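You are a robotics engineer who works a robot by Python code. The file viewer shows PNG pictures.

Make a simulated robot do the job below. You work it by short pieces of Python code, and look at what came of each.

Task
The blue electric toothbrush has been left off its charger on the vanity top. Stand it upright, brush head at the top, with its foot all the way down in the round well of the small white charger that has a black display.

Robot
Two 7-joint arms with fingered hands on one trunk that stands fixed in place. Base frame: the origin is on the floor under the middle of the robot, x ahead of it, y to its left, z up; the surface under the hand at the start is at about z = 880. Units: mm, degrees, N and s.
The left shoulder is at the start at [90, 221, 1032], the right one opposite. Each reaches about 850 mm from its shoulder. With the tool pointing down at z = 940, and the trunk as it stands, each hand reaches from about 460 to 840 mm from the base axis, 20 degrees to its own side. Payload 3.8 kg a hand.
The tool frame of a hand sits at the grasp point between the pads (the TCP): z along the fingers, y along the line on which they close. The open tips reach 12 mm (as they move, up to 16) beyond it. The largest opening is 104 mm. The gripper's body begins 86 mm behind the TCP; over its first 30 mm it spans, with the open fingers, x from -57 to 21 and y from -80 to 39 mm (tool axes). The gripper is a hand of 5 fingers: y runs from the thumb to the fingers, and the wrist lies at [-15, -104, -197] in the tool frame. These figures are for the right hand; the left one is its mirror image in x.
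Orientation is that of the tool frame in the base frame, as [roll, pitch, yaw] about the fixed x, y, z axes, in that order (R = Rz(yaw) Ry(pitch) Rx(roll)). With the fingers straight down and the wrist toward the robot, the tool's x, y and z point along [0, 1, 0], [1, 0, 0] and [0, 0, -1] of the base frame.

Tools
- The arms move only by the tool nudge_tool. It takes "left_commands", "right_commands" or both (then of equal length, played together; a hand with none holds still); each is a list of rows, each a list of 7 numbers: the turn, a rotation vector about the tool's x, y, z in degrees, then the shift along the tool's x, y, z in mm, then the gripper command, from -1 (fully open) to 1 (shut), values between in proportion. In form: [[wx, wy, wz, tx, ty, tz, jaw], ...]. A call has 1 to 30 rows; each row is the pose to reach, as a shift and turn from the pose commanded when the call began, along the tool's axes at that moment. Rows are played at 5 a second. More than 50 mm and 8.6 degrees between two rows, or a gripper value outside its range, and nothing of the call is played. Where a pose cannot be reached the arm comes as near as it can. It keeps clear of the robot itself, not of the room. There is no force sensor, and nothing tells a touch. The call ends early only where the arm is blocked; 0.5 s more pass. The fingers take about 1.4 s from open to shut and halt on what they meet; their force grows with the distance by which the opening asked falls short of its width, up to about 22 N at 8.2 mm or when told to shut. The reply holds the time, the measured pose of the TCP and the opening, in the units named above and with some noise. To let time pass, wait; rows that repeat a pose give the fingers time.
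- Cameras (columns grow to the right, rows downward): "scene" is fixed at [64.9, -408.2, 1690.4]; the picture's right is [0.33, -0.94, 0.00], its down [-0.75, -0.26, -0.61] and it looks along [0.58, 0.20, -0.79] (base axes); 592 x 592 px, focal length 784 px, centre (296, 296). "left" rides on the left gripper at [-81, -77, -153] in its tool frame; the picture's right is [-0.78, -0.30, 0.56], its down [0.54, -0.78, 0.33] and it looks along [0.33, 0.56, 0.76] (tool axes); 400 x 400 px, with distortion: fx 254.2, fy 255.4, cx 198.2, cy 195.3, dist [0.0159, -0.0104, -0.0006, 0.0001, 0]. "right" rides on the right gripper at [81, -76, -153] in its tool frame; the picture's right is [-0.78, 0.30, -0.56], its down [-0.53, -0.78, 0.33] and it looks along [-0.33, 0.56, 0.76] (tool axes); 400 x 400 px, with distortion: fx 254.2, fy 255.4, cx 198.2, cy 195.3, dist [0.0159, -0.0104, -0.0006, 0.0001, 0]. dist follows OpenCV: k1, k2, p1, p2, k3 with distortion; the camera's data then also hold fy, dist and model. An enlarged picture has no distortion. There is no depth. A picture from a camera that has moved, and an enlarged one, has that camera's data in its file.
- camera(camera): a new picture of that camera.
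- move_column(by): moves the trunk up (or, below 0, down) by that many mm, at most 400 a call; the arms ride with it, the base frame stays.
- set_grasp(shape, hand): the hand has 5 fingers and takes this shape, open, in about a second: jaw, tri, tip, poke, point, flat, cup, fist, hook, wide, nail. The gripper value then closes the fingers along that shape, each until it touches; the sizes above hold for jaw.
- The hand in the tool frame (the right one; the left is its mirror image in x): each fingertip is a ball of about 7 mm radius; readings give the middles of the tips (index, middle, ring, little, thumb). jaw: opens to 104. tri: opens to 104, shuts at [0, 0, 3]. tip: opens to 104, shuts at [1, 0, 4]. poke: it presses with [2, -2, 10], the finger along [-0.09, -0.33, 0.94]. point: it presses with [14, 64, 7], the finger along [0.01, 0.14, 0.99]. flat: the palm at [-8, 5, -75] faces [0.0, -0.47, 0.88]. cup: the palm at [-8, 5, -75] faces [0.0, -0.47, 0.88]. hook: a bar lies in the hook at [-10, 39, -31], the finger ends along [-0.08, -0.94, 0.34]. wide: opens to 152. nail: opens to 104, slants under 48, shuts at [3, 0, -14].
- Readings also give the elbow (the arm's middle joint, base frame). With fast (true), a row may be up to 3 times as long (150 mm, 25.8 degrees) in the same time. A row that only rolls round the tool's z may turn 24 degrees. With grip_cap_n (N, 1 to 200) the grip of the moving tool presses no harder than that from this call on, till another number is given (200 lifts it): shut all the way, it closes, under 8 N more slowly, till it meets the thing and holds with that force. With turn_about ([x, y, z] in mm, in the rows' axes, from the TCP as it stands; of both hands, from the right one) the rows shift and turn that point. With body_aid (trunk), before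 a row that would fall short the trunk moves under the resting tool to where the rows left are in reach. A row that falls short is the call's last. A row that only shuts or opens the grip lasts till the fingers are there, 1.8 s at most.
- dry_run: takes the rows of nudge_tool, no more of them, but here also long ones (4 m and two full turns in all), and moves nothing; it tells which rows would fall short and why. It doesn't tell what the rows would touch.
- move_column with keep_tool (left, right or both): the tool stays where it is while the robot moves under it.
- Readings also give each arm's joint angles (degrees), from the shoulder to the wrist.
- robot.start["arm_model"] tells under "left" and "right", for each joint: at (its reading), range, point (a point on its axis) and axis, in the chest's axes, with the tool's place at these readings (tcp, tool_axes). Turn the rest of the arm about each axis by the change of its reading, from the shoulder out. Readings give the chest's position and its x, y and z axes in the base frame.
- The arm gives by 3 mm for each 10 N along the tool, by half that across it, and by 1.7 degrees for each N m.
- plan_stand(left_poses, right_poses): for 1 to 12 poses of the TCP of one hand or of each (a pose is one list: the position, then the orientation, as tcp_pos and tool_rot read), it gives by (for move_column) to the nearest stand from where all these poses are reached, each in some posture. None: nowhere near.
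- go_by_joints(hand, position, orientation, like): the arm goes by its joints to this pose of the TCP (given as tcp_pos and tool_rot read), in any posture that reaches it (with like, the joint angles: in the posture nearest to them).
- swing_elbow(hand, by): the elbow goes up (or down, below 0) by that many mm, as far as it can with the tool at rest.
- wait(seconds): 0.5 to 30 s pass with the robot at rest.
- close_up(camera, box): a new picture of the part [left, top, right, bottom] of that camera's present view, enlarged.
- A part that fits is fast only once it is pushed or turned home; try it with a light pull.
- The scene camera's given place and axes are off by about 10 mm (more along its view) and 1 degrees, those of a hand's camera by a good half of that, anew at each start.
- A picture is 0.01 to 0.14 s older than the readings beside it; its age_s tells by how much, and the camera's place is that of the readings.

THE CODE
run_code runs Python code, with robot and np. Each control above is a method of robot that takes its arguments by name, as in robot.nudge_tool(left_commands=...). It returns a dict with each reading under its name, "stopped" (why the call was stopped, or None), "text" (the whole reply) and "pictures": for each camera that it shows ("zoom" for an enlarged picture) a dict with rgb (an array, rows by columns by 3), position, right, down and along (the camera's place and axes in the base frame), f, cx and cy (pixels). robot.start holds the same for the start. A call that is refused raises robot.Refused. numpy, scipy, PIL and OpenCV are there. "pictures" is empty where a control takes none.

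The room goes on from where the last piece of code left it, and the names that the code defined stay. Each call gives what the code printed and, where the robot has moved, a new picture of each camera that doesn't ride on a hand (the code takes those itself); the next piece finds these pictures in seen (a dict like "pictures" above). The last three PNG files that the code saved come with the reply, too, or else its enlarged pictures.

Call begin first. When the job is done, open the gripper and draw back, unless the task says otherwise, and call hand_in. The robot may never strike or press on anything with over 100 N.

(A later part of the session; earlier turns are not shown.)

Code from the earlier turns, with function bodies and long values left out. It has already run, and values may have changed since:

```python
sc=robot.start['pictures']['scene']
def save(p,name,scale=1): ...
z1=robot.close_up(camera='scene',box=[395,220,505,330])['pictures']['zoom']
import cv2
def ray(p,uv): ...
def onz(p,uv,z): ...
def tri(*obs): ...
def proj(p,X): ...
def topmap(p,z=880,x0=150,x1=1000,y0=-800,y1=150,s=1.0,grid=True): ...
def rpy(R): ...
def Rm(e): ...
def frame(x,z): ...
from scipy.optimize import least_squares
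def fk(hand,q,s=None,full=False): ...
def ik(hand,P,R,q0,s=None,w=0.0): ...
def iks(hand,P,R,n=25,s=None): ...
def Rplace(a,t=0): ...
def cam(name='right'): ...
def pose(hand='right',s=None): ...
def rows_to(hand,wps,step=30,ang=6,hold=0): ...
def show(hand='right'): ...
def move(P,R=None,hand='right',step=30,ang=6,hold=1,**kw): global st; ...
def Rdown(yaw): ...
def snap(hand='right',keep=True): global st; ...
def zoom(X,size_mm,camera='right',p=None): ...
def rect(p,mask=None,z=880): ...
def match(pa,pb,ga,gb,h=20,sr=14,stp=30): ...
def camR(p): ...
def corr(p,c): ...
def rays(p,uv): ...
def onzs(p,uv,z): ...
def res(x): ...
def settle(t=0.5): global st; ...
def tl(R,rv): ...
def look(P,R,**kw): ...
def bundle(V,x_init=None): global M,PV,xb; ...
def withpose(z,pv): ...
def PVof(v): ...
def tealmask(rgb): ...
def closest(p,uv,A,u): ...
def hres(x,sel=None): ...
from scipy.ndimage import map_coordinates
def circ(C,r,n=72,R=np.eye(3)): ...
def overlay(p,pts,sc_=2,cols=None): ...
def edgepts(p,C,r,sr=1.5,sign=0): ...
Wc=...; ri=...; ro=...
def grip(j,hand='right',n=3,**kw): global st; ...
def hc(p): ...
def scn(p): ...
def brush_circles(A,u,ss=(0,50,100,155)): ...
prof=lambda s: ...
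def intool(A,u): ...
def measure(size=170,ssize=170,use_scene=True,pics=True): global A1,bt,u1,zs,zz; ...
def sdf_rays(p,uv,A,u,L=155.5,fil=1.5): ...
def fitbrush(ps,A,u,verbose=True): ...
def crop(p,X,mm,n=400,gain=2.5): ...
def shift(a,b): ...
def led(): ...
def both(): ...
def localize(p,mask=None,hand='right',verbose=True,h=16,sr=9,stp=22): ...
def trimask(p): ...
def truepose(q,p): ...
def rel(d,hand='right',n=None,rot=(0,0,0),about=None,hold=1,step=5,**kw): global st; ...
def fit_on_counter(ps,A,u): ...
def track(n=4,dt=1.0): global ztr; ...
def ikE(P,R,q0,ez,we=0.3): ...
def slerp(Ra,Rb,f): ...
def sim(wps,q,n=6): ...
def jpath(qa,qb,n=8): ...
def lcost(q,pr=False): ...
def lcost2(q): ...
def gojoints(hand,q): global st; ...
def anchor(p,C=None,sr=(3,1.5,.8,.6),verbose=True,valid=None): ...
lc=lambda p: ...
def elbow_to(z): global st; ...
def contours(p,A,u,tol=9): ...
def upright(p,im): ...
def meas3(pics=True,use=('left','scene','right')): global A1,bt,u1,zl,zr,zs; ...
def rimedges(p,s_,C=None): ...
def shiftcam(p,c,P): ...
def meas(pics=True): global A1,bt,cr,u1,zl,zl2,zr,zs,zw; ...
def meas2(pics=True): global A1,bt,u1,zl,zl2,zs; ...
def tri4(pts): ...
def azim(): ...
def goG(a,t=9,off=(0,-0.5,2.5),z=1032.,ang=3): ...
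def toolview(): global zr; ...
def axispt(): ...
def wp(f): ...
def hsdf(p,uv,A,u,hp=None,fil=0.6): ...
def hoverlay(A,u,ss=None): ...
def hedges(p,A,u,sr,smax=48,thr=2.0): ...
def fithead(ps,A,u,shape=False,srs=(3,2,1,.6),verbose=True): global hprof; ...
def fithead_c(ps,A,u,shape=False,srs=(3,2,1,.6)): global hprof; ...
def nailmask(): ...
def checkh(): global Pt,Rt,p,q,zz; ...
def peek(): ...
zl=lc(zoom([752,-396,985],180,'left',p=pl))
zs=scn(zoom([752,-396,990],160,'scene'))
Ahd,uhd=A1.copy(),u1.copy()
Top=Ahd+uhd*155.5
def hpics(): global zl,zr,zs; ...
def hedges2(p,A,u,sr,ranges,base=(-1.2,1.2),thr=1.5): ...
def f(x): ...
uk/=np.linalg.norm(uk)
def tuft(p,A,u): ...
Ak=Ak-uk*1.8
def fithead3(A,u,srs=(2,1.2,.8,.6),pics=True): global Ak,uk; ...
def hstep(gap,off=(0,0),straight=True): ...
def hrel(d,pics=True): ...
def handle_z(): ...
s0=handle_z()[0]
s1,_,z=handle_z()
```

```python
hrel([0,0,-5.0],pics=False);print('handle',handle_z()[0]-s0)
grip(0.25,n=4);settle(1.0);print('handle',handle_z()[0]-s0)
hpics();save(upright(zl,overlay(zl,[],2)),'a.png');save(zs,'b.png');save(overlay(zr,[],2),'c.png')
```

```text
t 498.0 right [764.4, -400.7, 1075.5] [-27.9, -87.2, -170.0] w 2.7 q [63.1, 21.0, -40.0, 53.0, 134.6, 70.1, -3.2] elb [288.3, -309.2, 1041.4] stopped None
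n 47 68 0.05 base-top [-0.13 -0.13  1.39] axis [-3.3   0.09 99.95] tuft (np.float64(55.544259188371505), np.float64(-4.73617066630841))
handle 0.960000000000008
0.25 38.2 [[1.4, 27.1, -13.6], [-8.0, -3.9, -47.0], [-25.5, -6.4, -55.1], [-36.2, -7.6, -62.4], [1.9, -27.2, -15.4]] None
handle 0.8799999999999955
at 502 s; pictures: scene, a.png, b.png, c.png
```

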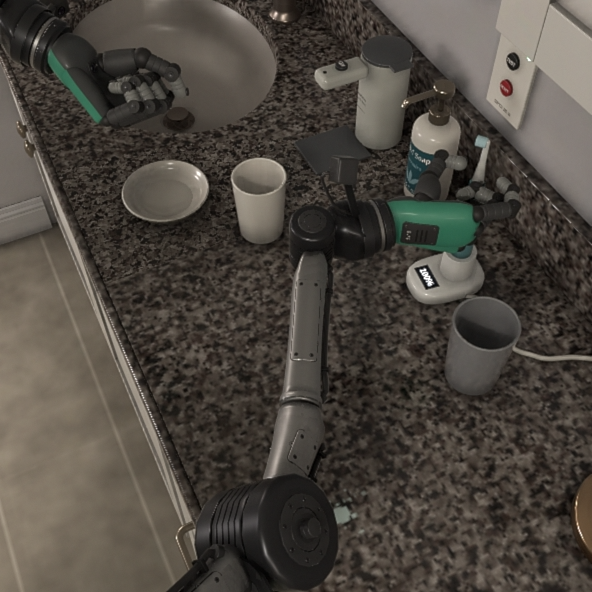

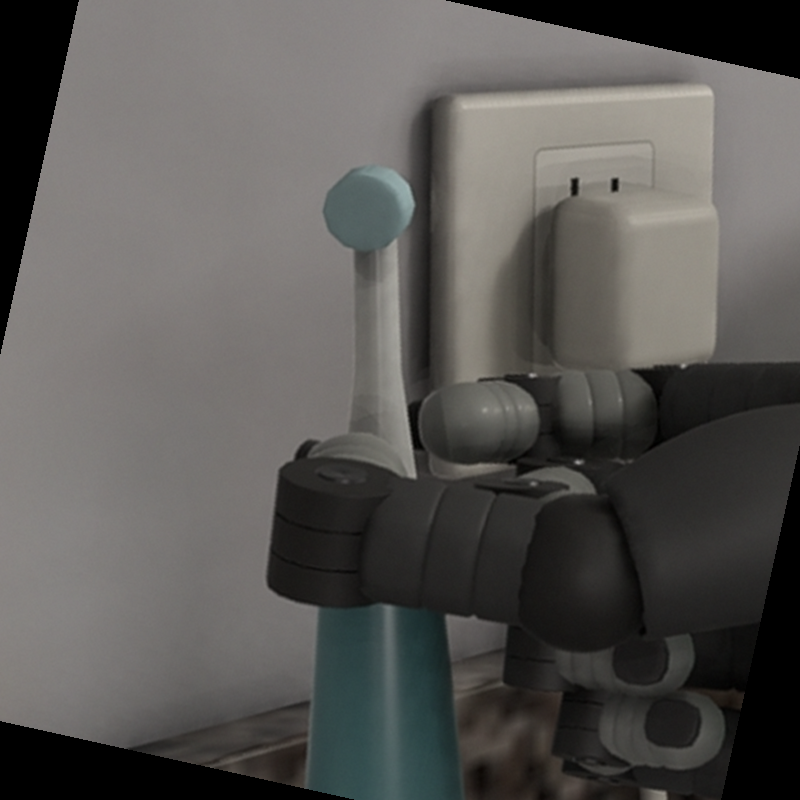

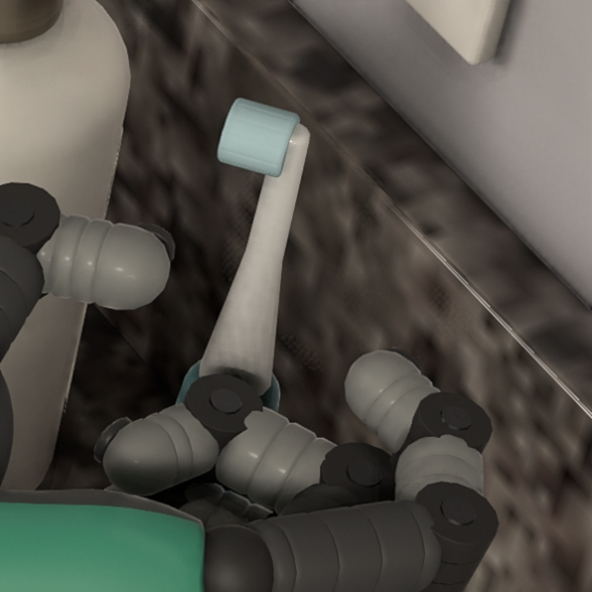

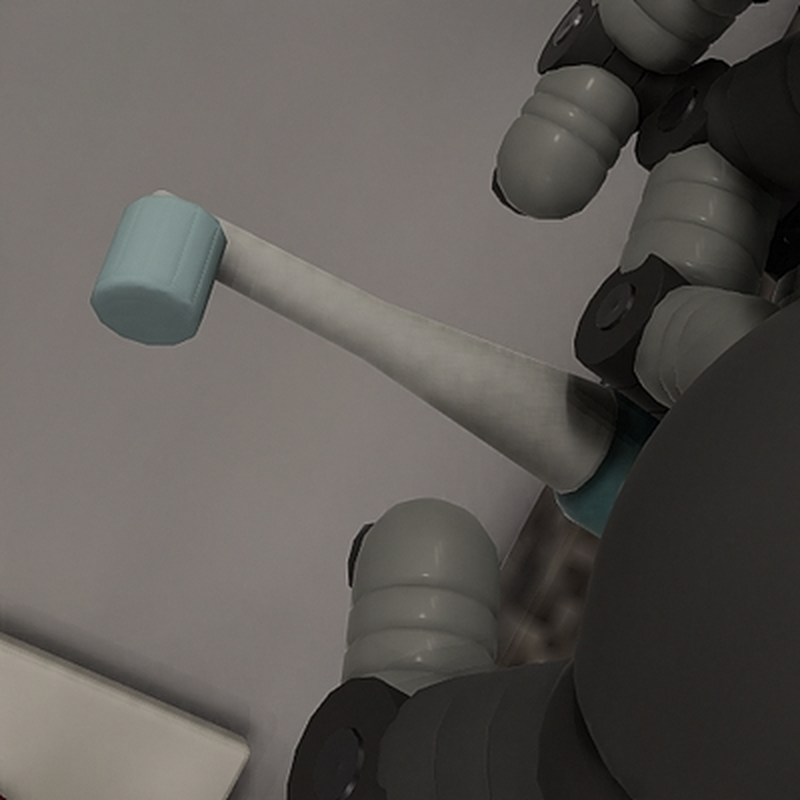

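```python
P,R=pose();move(P-R[:,2]*70+[0,0,10],R,step=10)
elbow_to(1030);move([620,-280,1130],Rplace(-10,10),step=20);elbow_to(1040);settle(1.0)
zs=scn(robot.close_up(camera='scene',box=[395,220,505,330])['pictures']['zoom'])
# rim centre from the scene camera at the known rim height
def rimfit(p,C):
    for s_ in(3,1.5,.8):
        X=circ(C,ro,120);v=C-p['position'];v[2]=0;v/=np.linalg.norm(v)
        g=cv2.GaussianBlur(p['rgb'].astype(np.float32).mean(2),(0,0),.8);rs=np.arange(ro-s_,ro+s_,.05);UV=np.array([proj(p,circ(C,x,120)) for x in rs])
        D=np.abs(np.gradient(map_coordinates(g,[UV[...,1]-.5,UV[...,0]-.5],order=1),axis=0));k=D.argmax(0);j=np.arange(120);E=UV[k,j];w=((X-C)@v<12)&(D[k,j]>.3)
        o=least_squares(lambda x:np.linalg.norm(onzs(p,E[w],C[2])[:,:2]-x,axis=1)-ro,C[:2],loss='cauchy',f_scale=.3);C=np.r_[o.x,C[2]]
    return C
W2=rimfit(zs,np.array([752.7,-396.3,934.5]));print(W2,W2-Wc)
pl=lc(snap('left',keep=False));zl=anchor(lc(zoom([752,-396,1000],270,'left',p=pl)),C=W2,sr=(2,1,.6))
zla=withpose(zoom(W2+[0,0,15],130,'left',p=pl),zl);zla=anchor(zla,C=W2,sr=(1,.6));zlb=withpose(zoom(W2+[0,0,110],130,'left',p=pl),zla)
zs2=scn(zoom([752,-396,1005],220,'scene'))
A1,u1=fitbrush([zla,zlb,zs2],Ahd,uhd);print('foot-rim',A1-W2,'axis',u1*100)
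save(upright(zl,overlay(zl,[],2)),'a.png');save(np.hstack([overlay(zs,[circ(W2,ro)],1),zs2['rgb']]),'b.png');save(upright(zla,overlay(zla,brush_circles(A1,u1)+[circ(W2,ri),circ(W2,ro)],2)),'c.png')
```

```text
t 503.5 right [696.8, -379.3, 1081.6] [-28.9, -87.3, -169.0] w 38.2 q [51.2, 29.0, -37.7, 79.7, 137.1, 81.7, -10.8] elb [245.1, -345.4, 1004.1] stopped None
t 504.3 right [698.6, -379.9, 1081.1] [-27.9, -87.2, -170.0] w 38.2 q [56.5, 33.7, -47.7, 79.4, 144.2, 85.4, -6.1] elb [249.9, -365.6, 1026.7] stopped None
t 506.3 right [619.8, -280.8, 1131.4] [179.7, -79.7, -9.8] w 38.2 q [43.4, 21.4, -28.8, 108.6, 139.6, 95.2, -43.2] elb [229.5, -313.2, 972.0] stopped None
t 507.4 right [619.8, -281.3, 1131.3] [-179.8, -79.9, -10.4] w 38.2 q [58.6, 37.8, -49.6, 108.6, 158.2, 105.0, -26.5] elb [244.3, -382.6, 1042.1] stopped None
[ 753.1  -395.77  934.5 ] [3.64 0.84 0.  ]
anchor n 17 res 0.08 shift mm [1.01 0.6 ]
anchor n 20 res 0.07 shift mm [ 0.   -0.06]
n [251, 241, 236] med 0.14
foot-rim [ -0.2   -0.46 -39.97] axis [ 1.3   0.77 99.99]
at 508 s; pictures: scene, a.png, b.png, c.png
```

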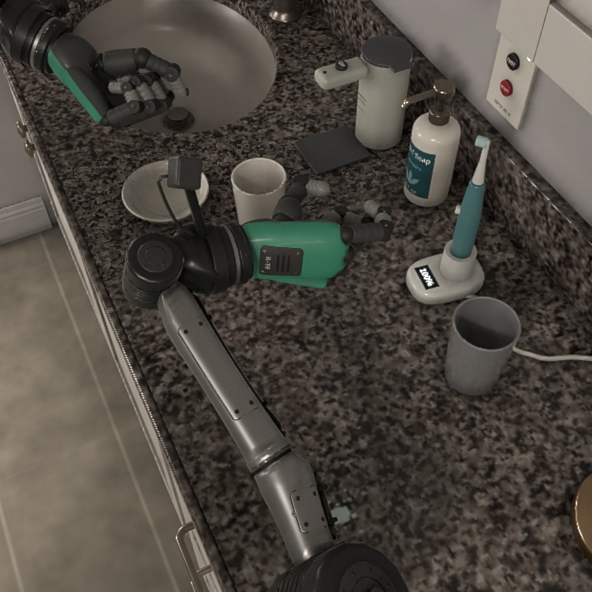

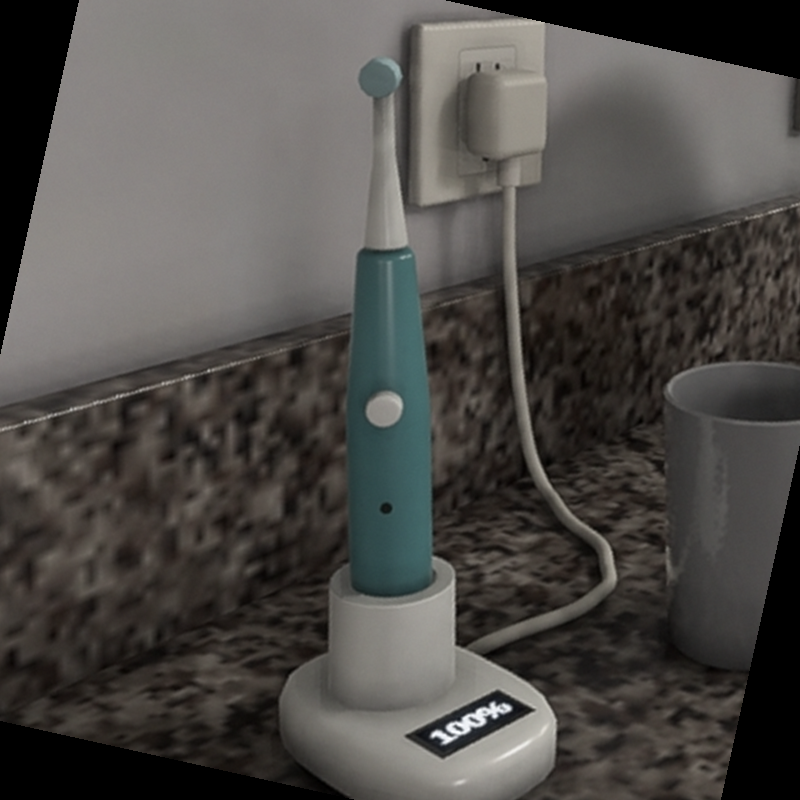

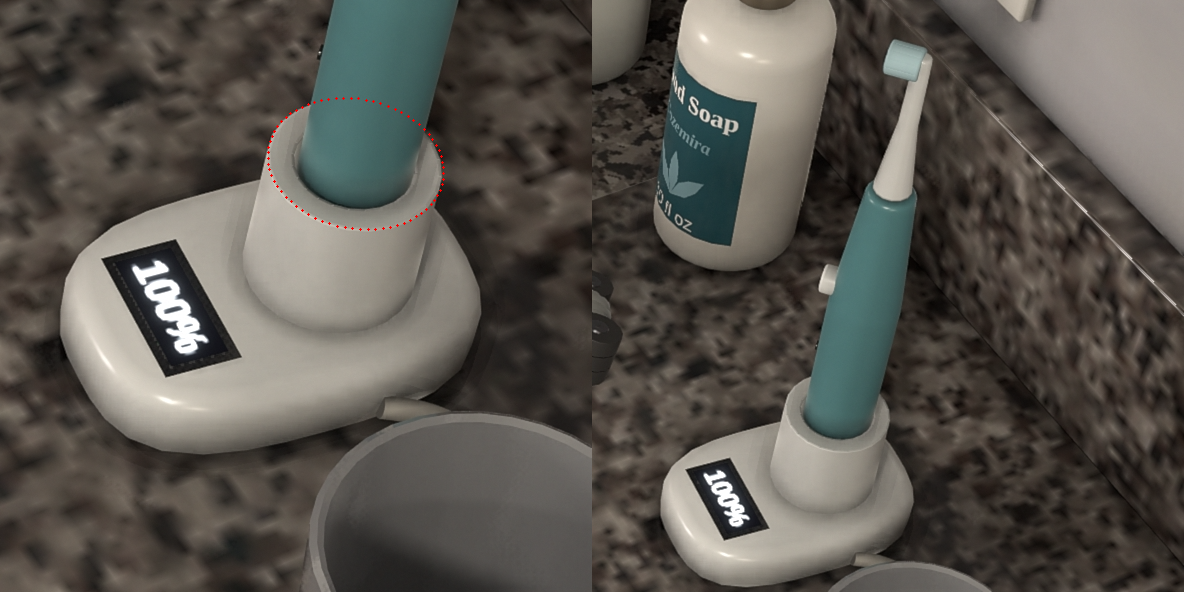

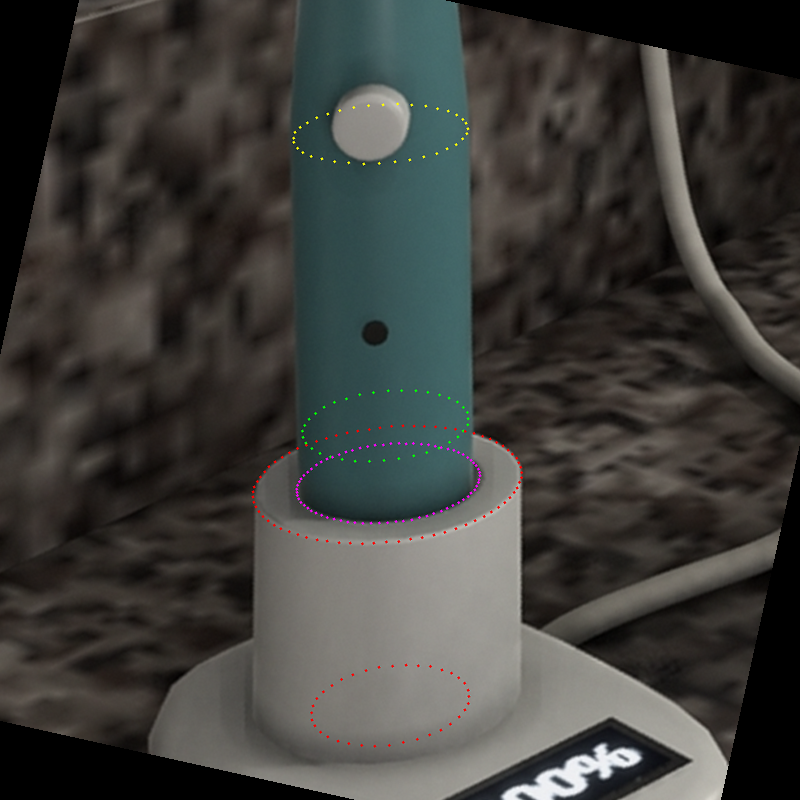

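```python
def ang(p,a,b):
    d=onz(p,b,897.4)-onz(p,a,897.4);return np.degrees(np.arctan2(d[1],d[0]))
print('charger turned',ang(zs,(102,259),(167,377))-ang(scn(z1),(106,293),(191,406)))
grip(-1.0,n=2,grip_cap_n=200)
move([560,-250,1200],Rplace(-5,15),step=20)
settle(10)
pl=lc(snap('left',keep=False));zl=lc(zoom([752,-396,1000],270,'left',p=pl));save(upright(zl,overlay(zl,[],2)),'a.png')
now=robot.camera(camera='scene')['pictures']['scene']
a=sc['rgb'].astype(float);b=now['rgb'].astype(float);b2=b*a.mean()/b.mean()
save(np.hstack([sc['rgb'],now['rgb'],np.clip(np.abs(a-b)*3,0,255).astype(np.uint8)]),'b.png')
save(snap(keep=False),'c.png',2)
```

```text
charger turned -7.7270874728374395
-1.0 101.3 [[1.1, 58.2, 2.2], [-8.0, -3.9, -47.0], [-25.5, -6.4, -55.1], [-36.2, -7.6, -62.4], [-0.1, -59.5, 2.1]] None
t 511.5 right [561.0, -250.6, 1197.1] [-179.8, -75.1, -5.3] w 101.3 q [53.3, 26.6, -32.8, 122.4, 152.1, 112.0, -52.9] elb [254.4, -339.0, 1011.1] stopped None
at 522 s; pictures: scene, a.png, b.png, c.png
```

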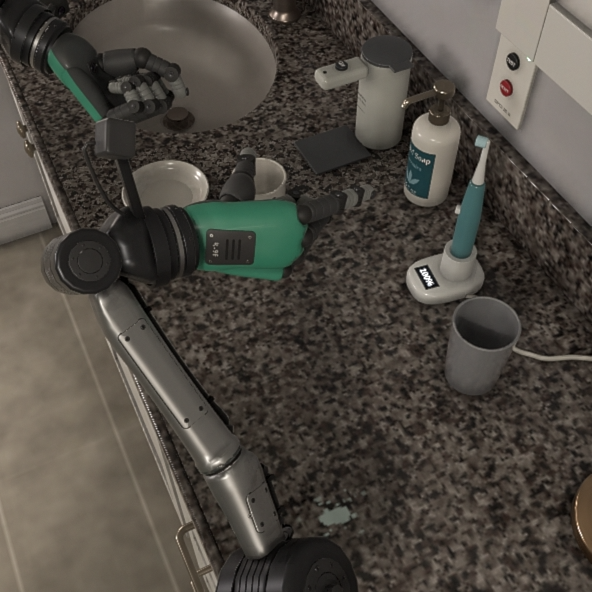

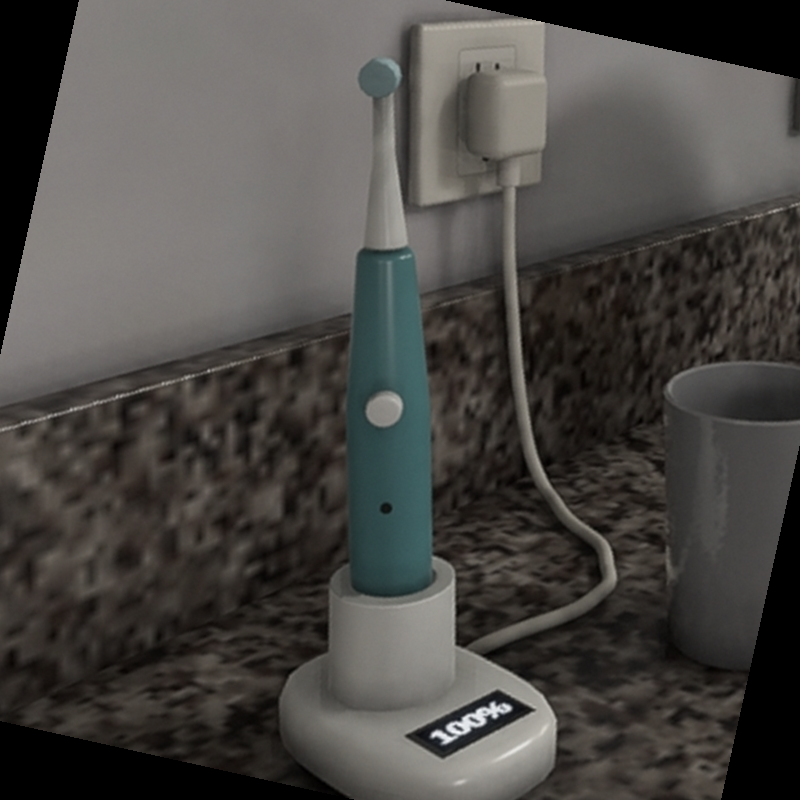

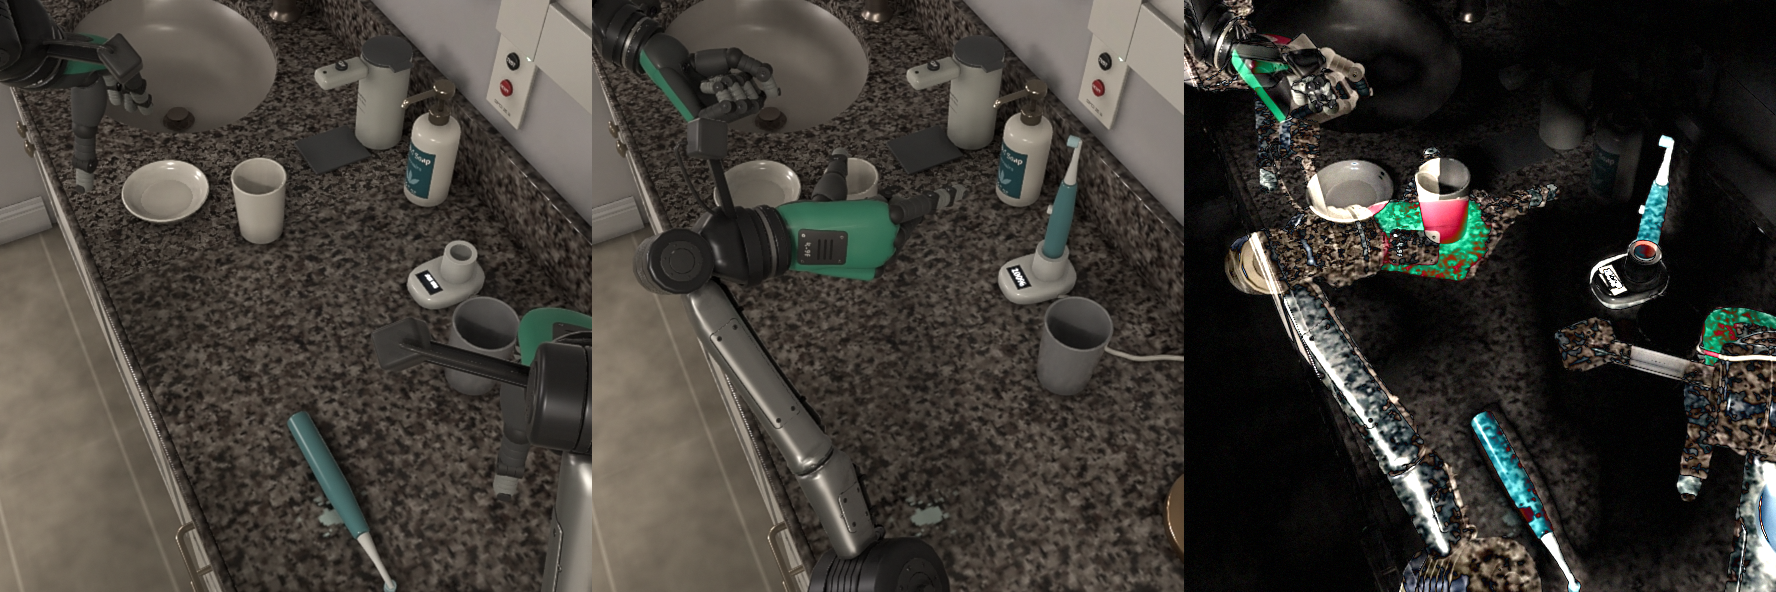

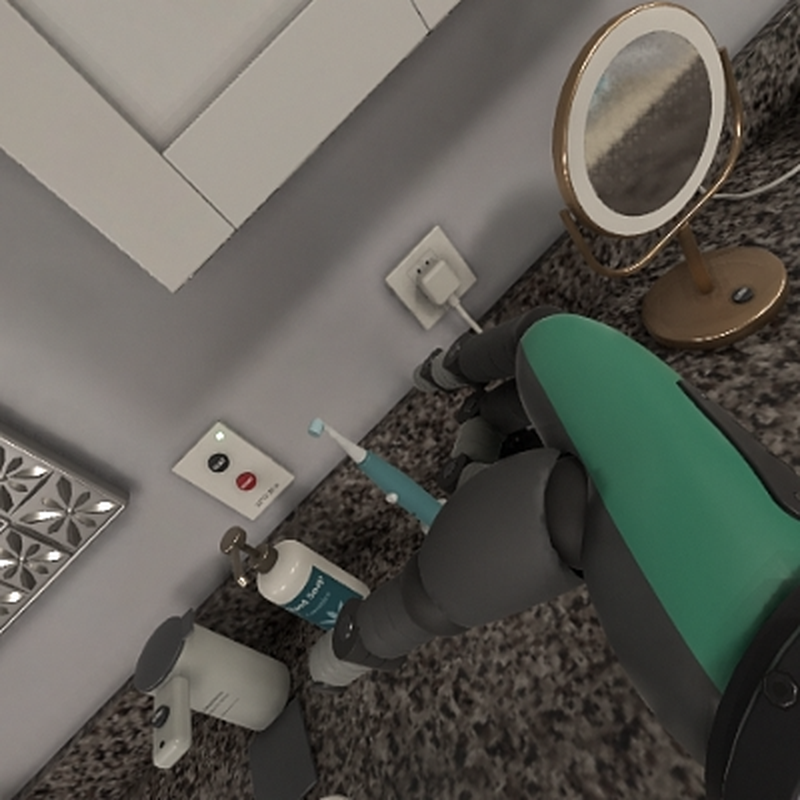

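```python
st=robot.set_grasp(shape='jaw',hand='left');settle(1.0);print(st['left_grip_width'],st['right_grip_width'],st['stopped'])
save(zoom([752,-396,1000],260,'scene'),'a.png')
```

```text
101.7 101.3 None
at 523 s; pictures: scene, a.png
```

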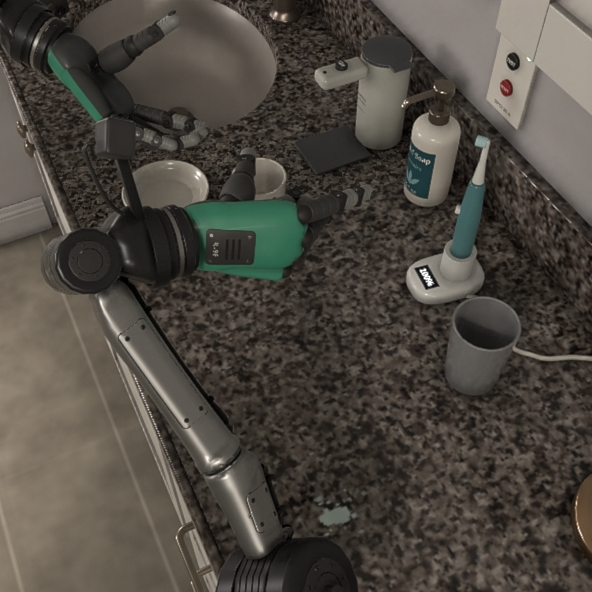

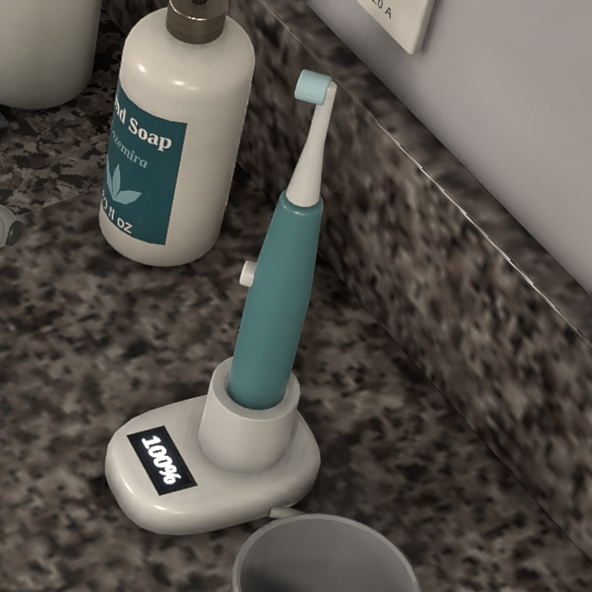

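Request:
hand_in()

```text
Handed in.
```

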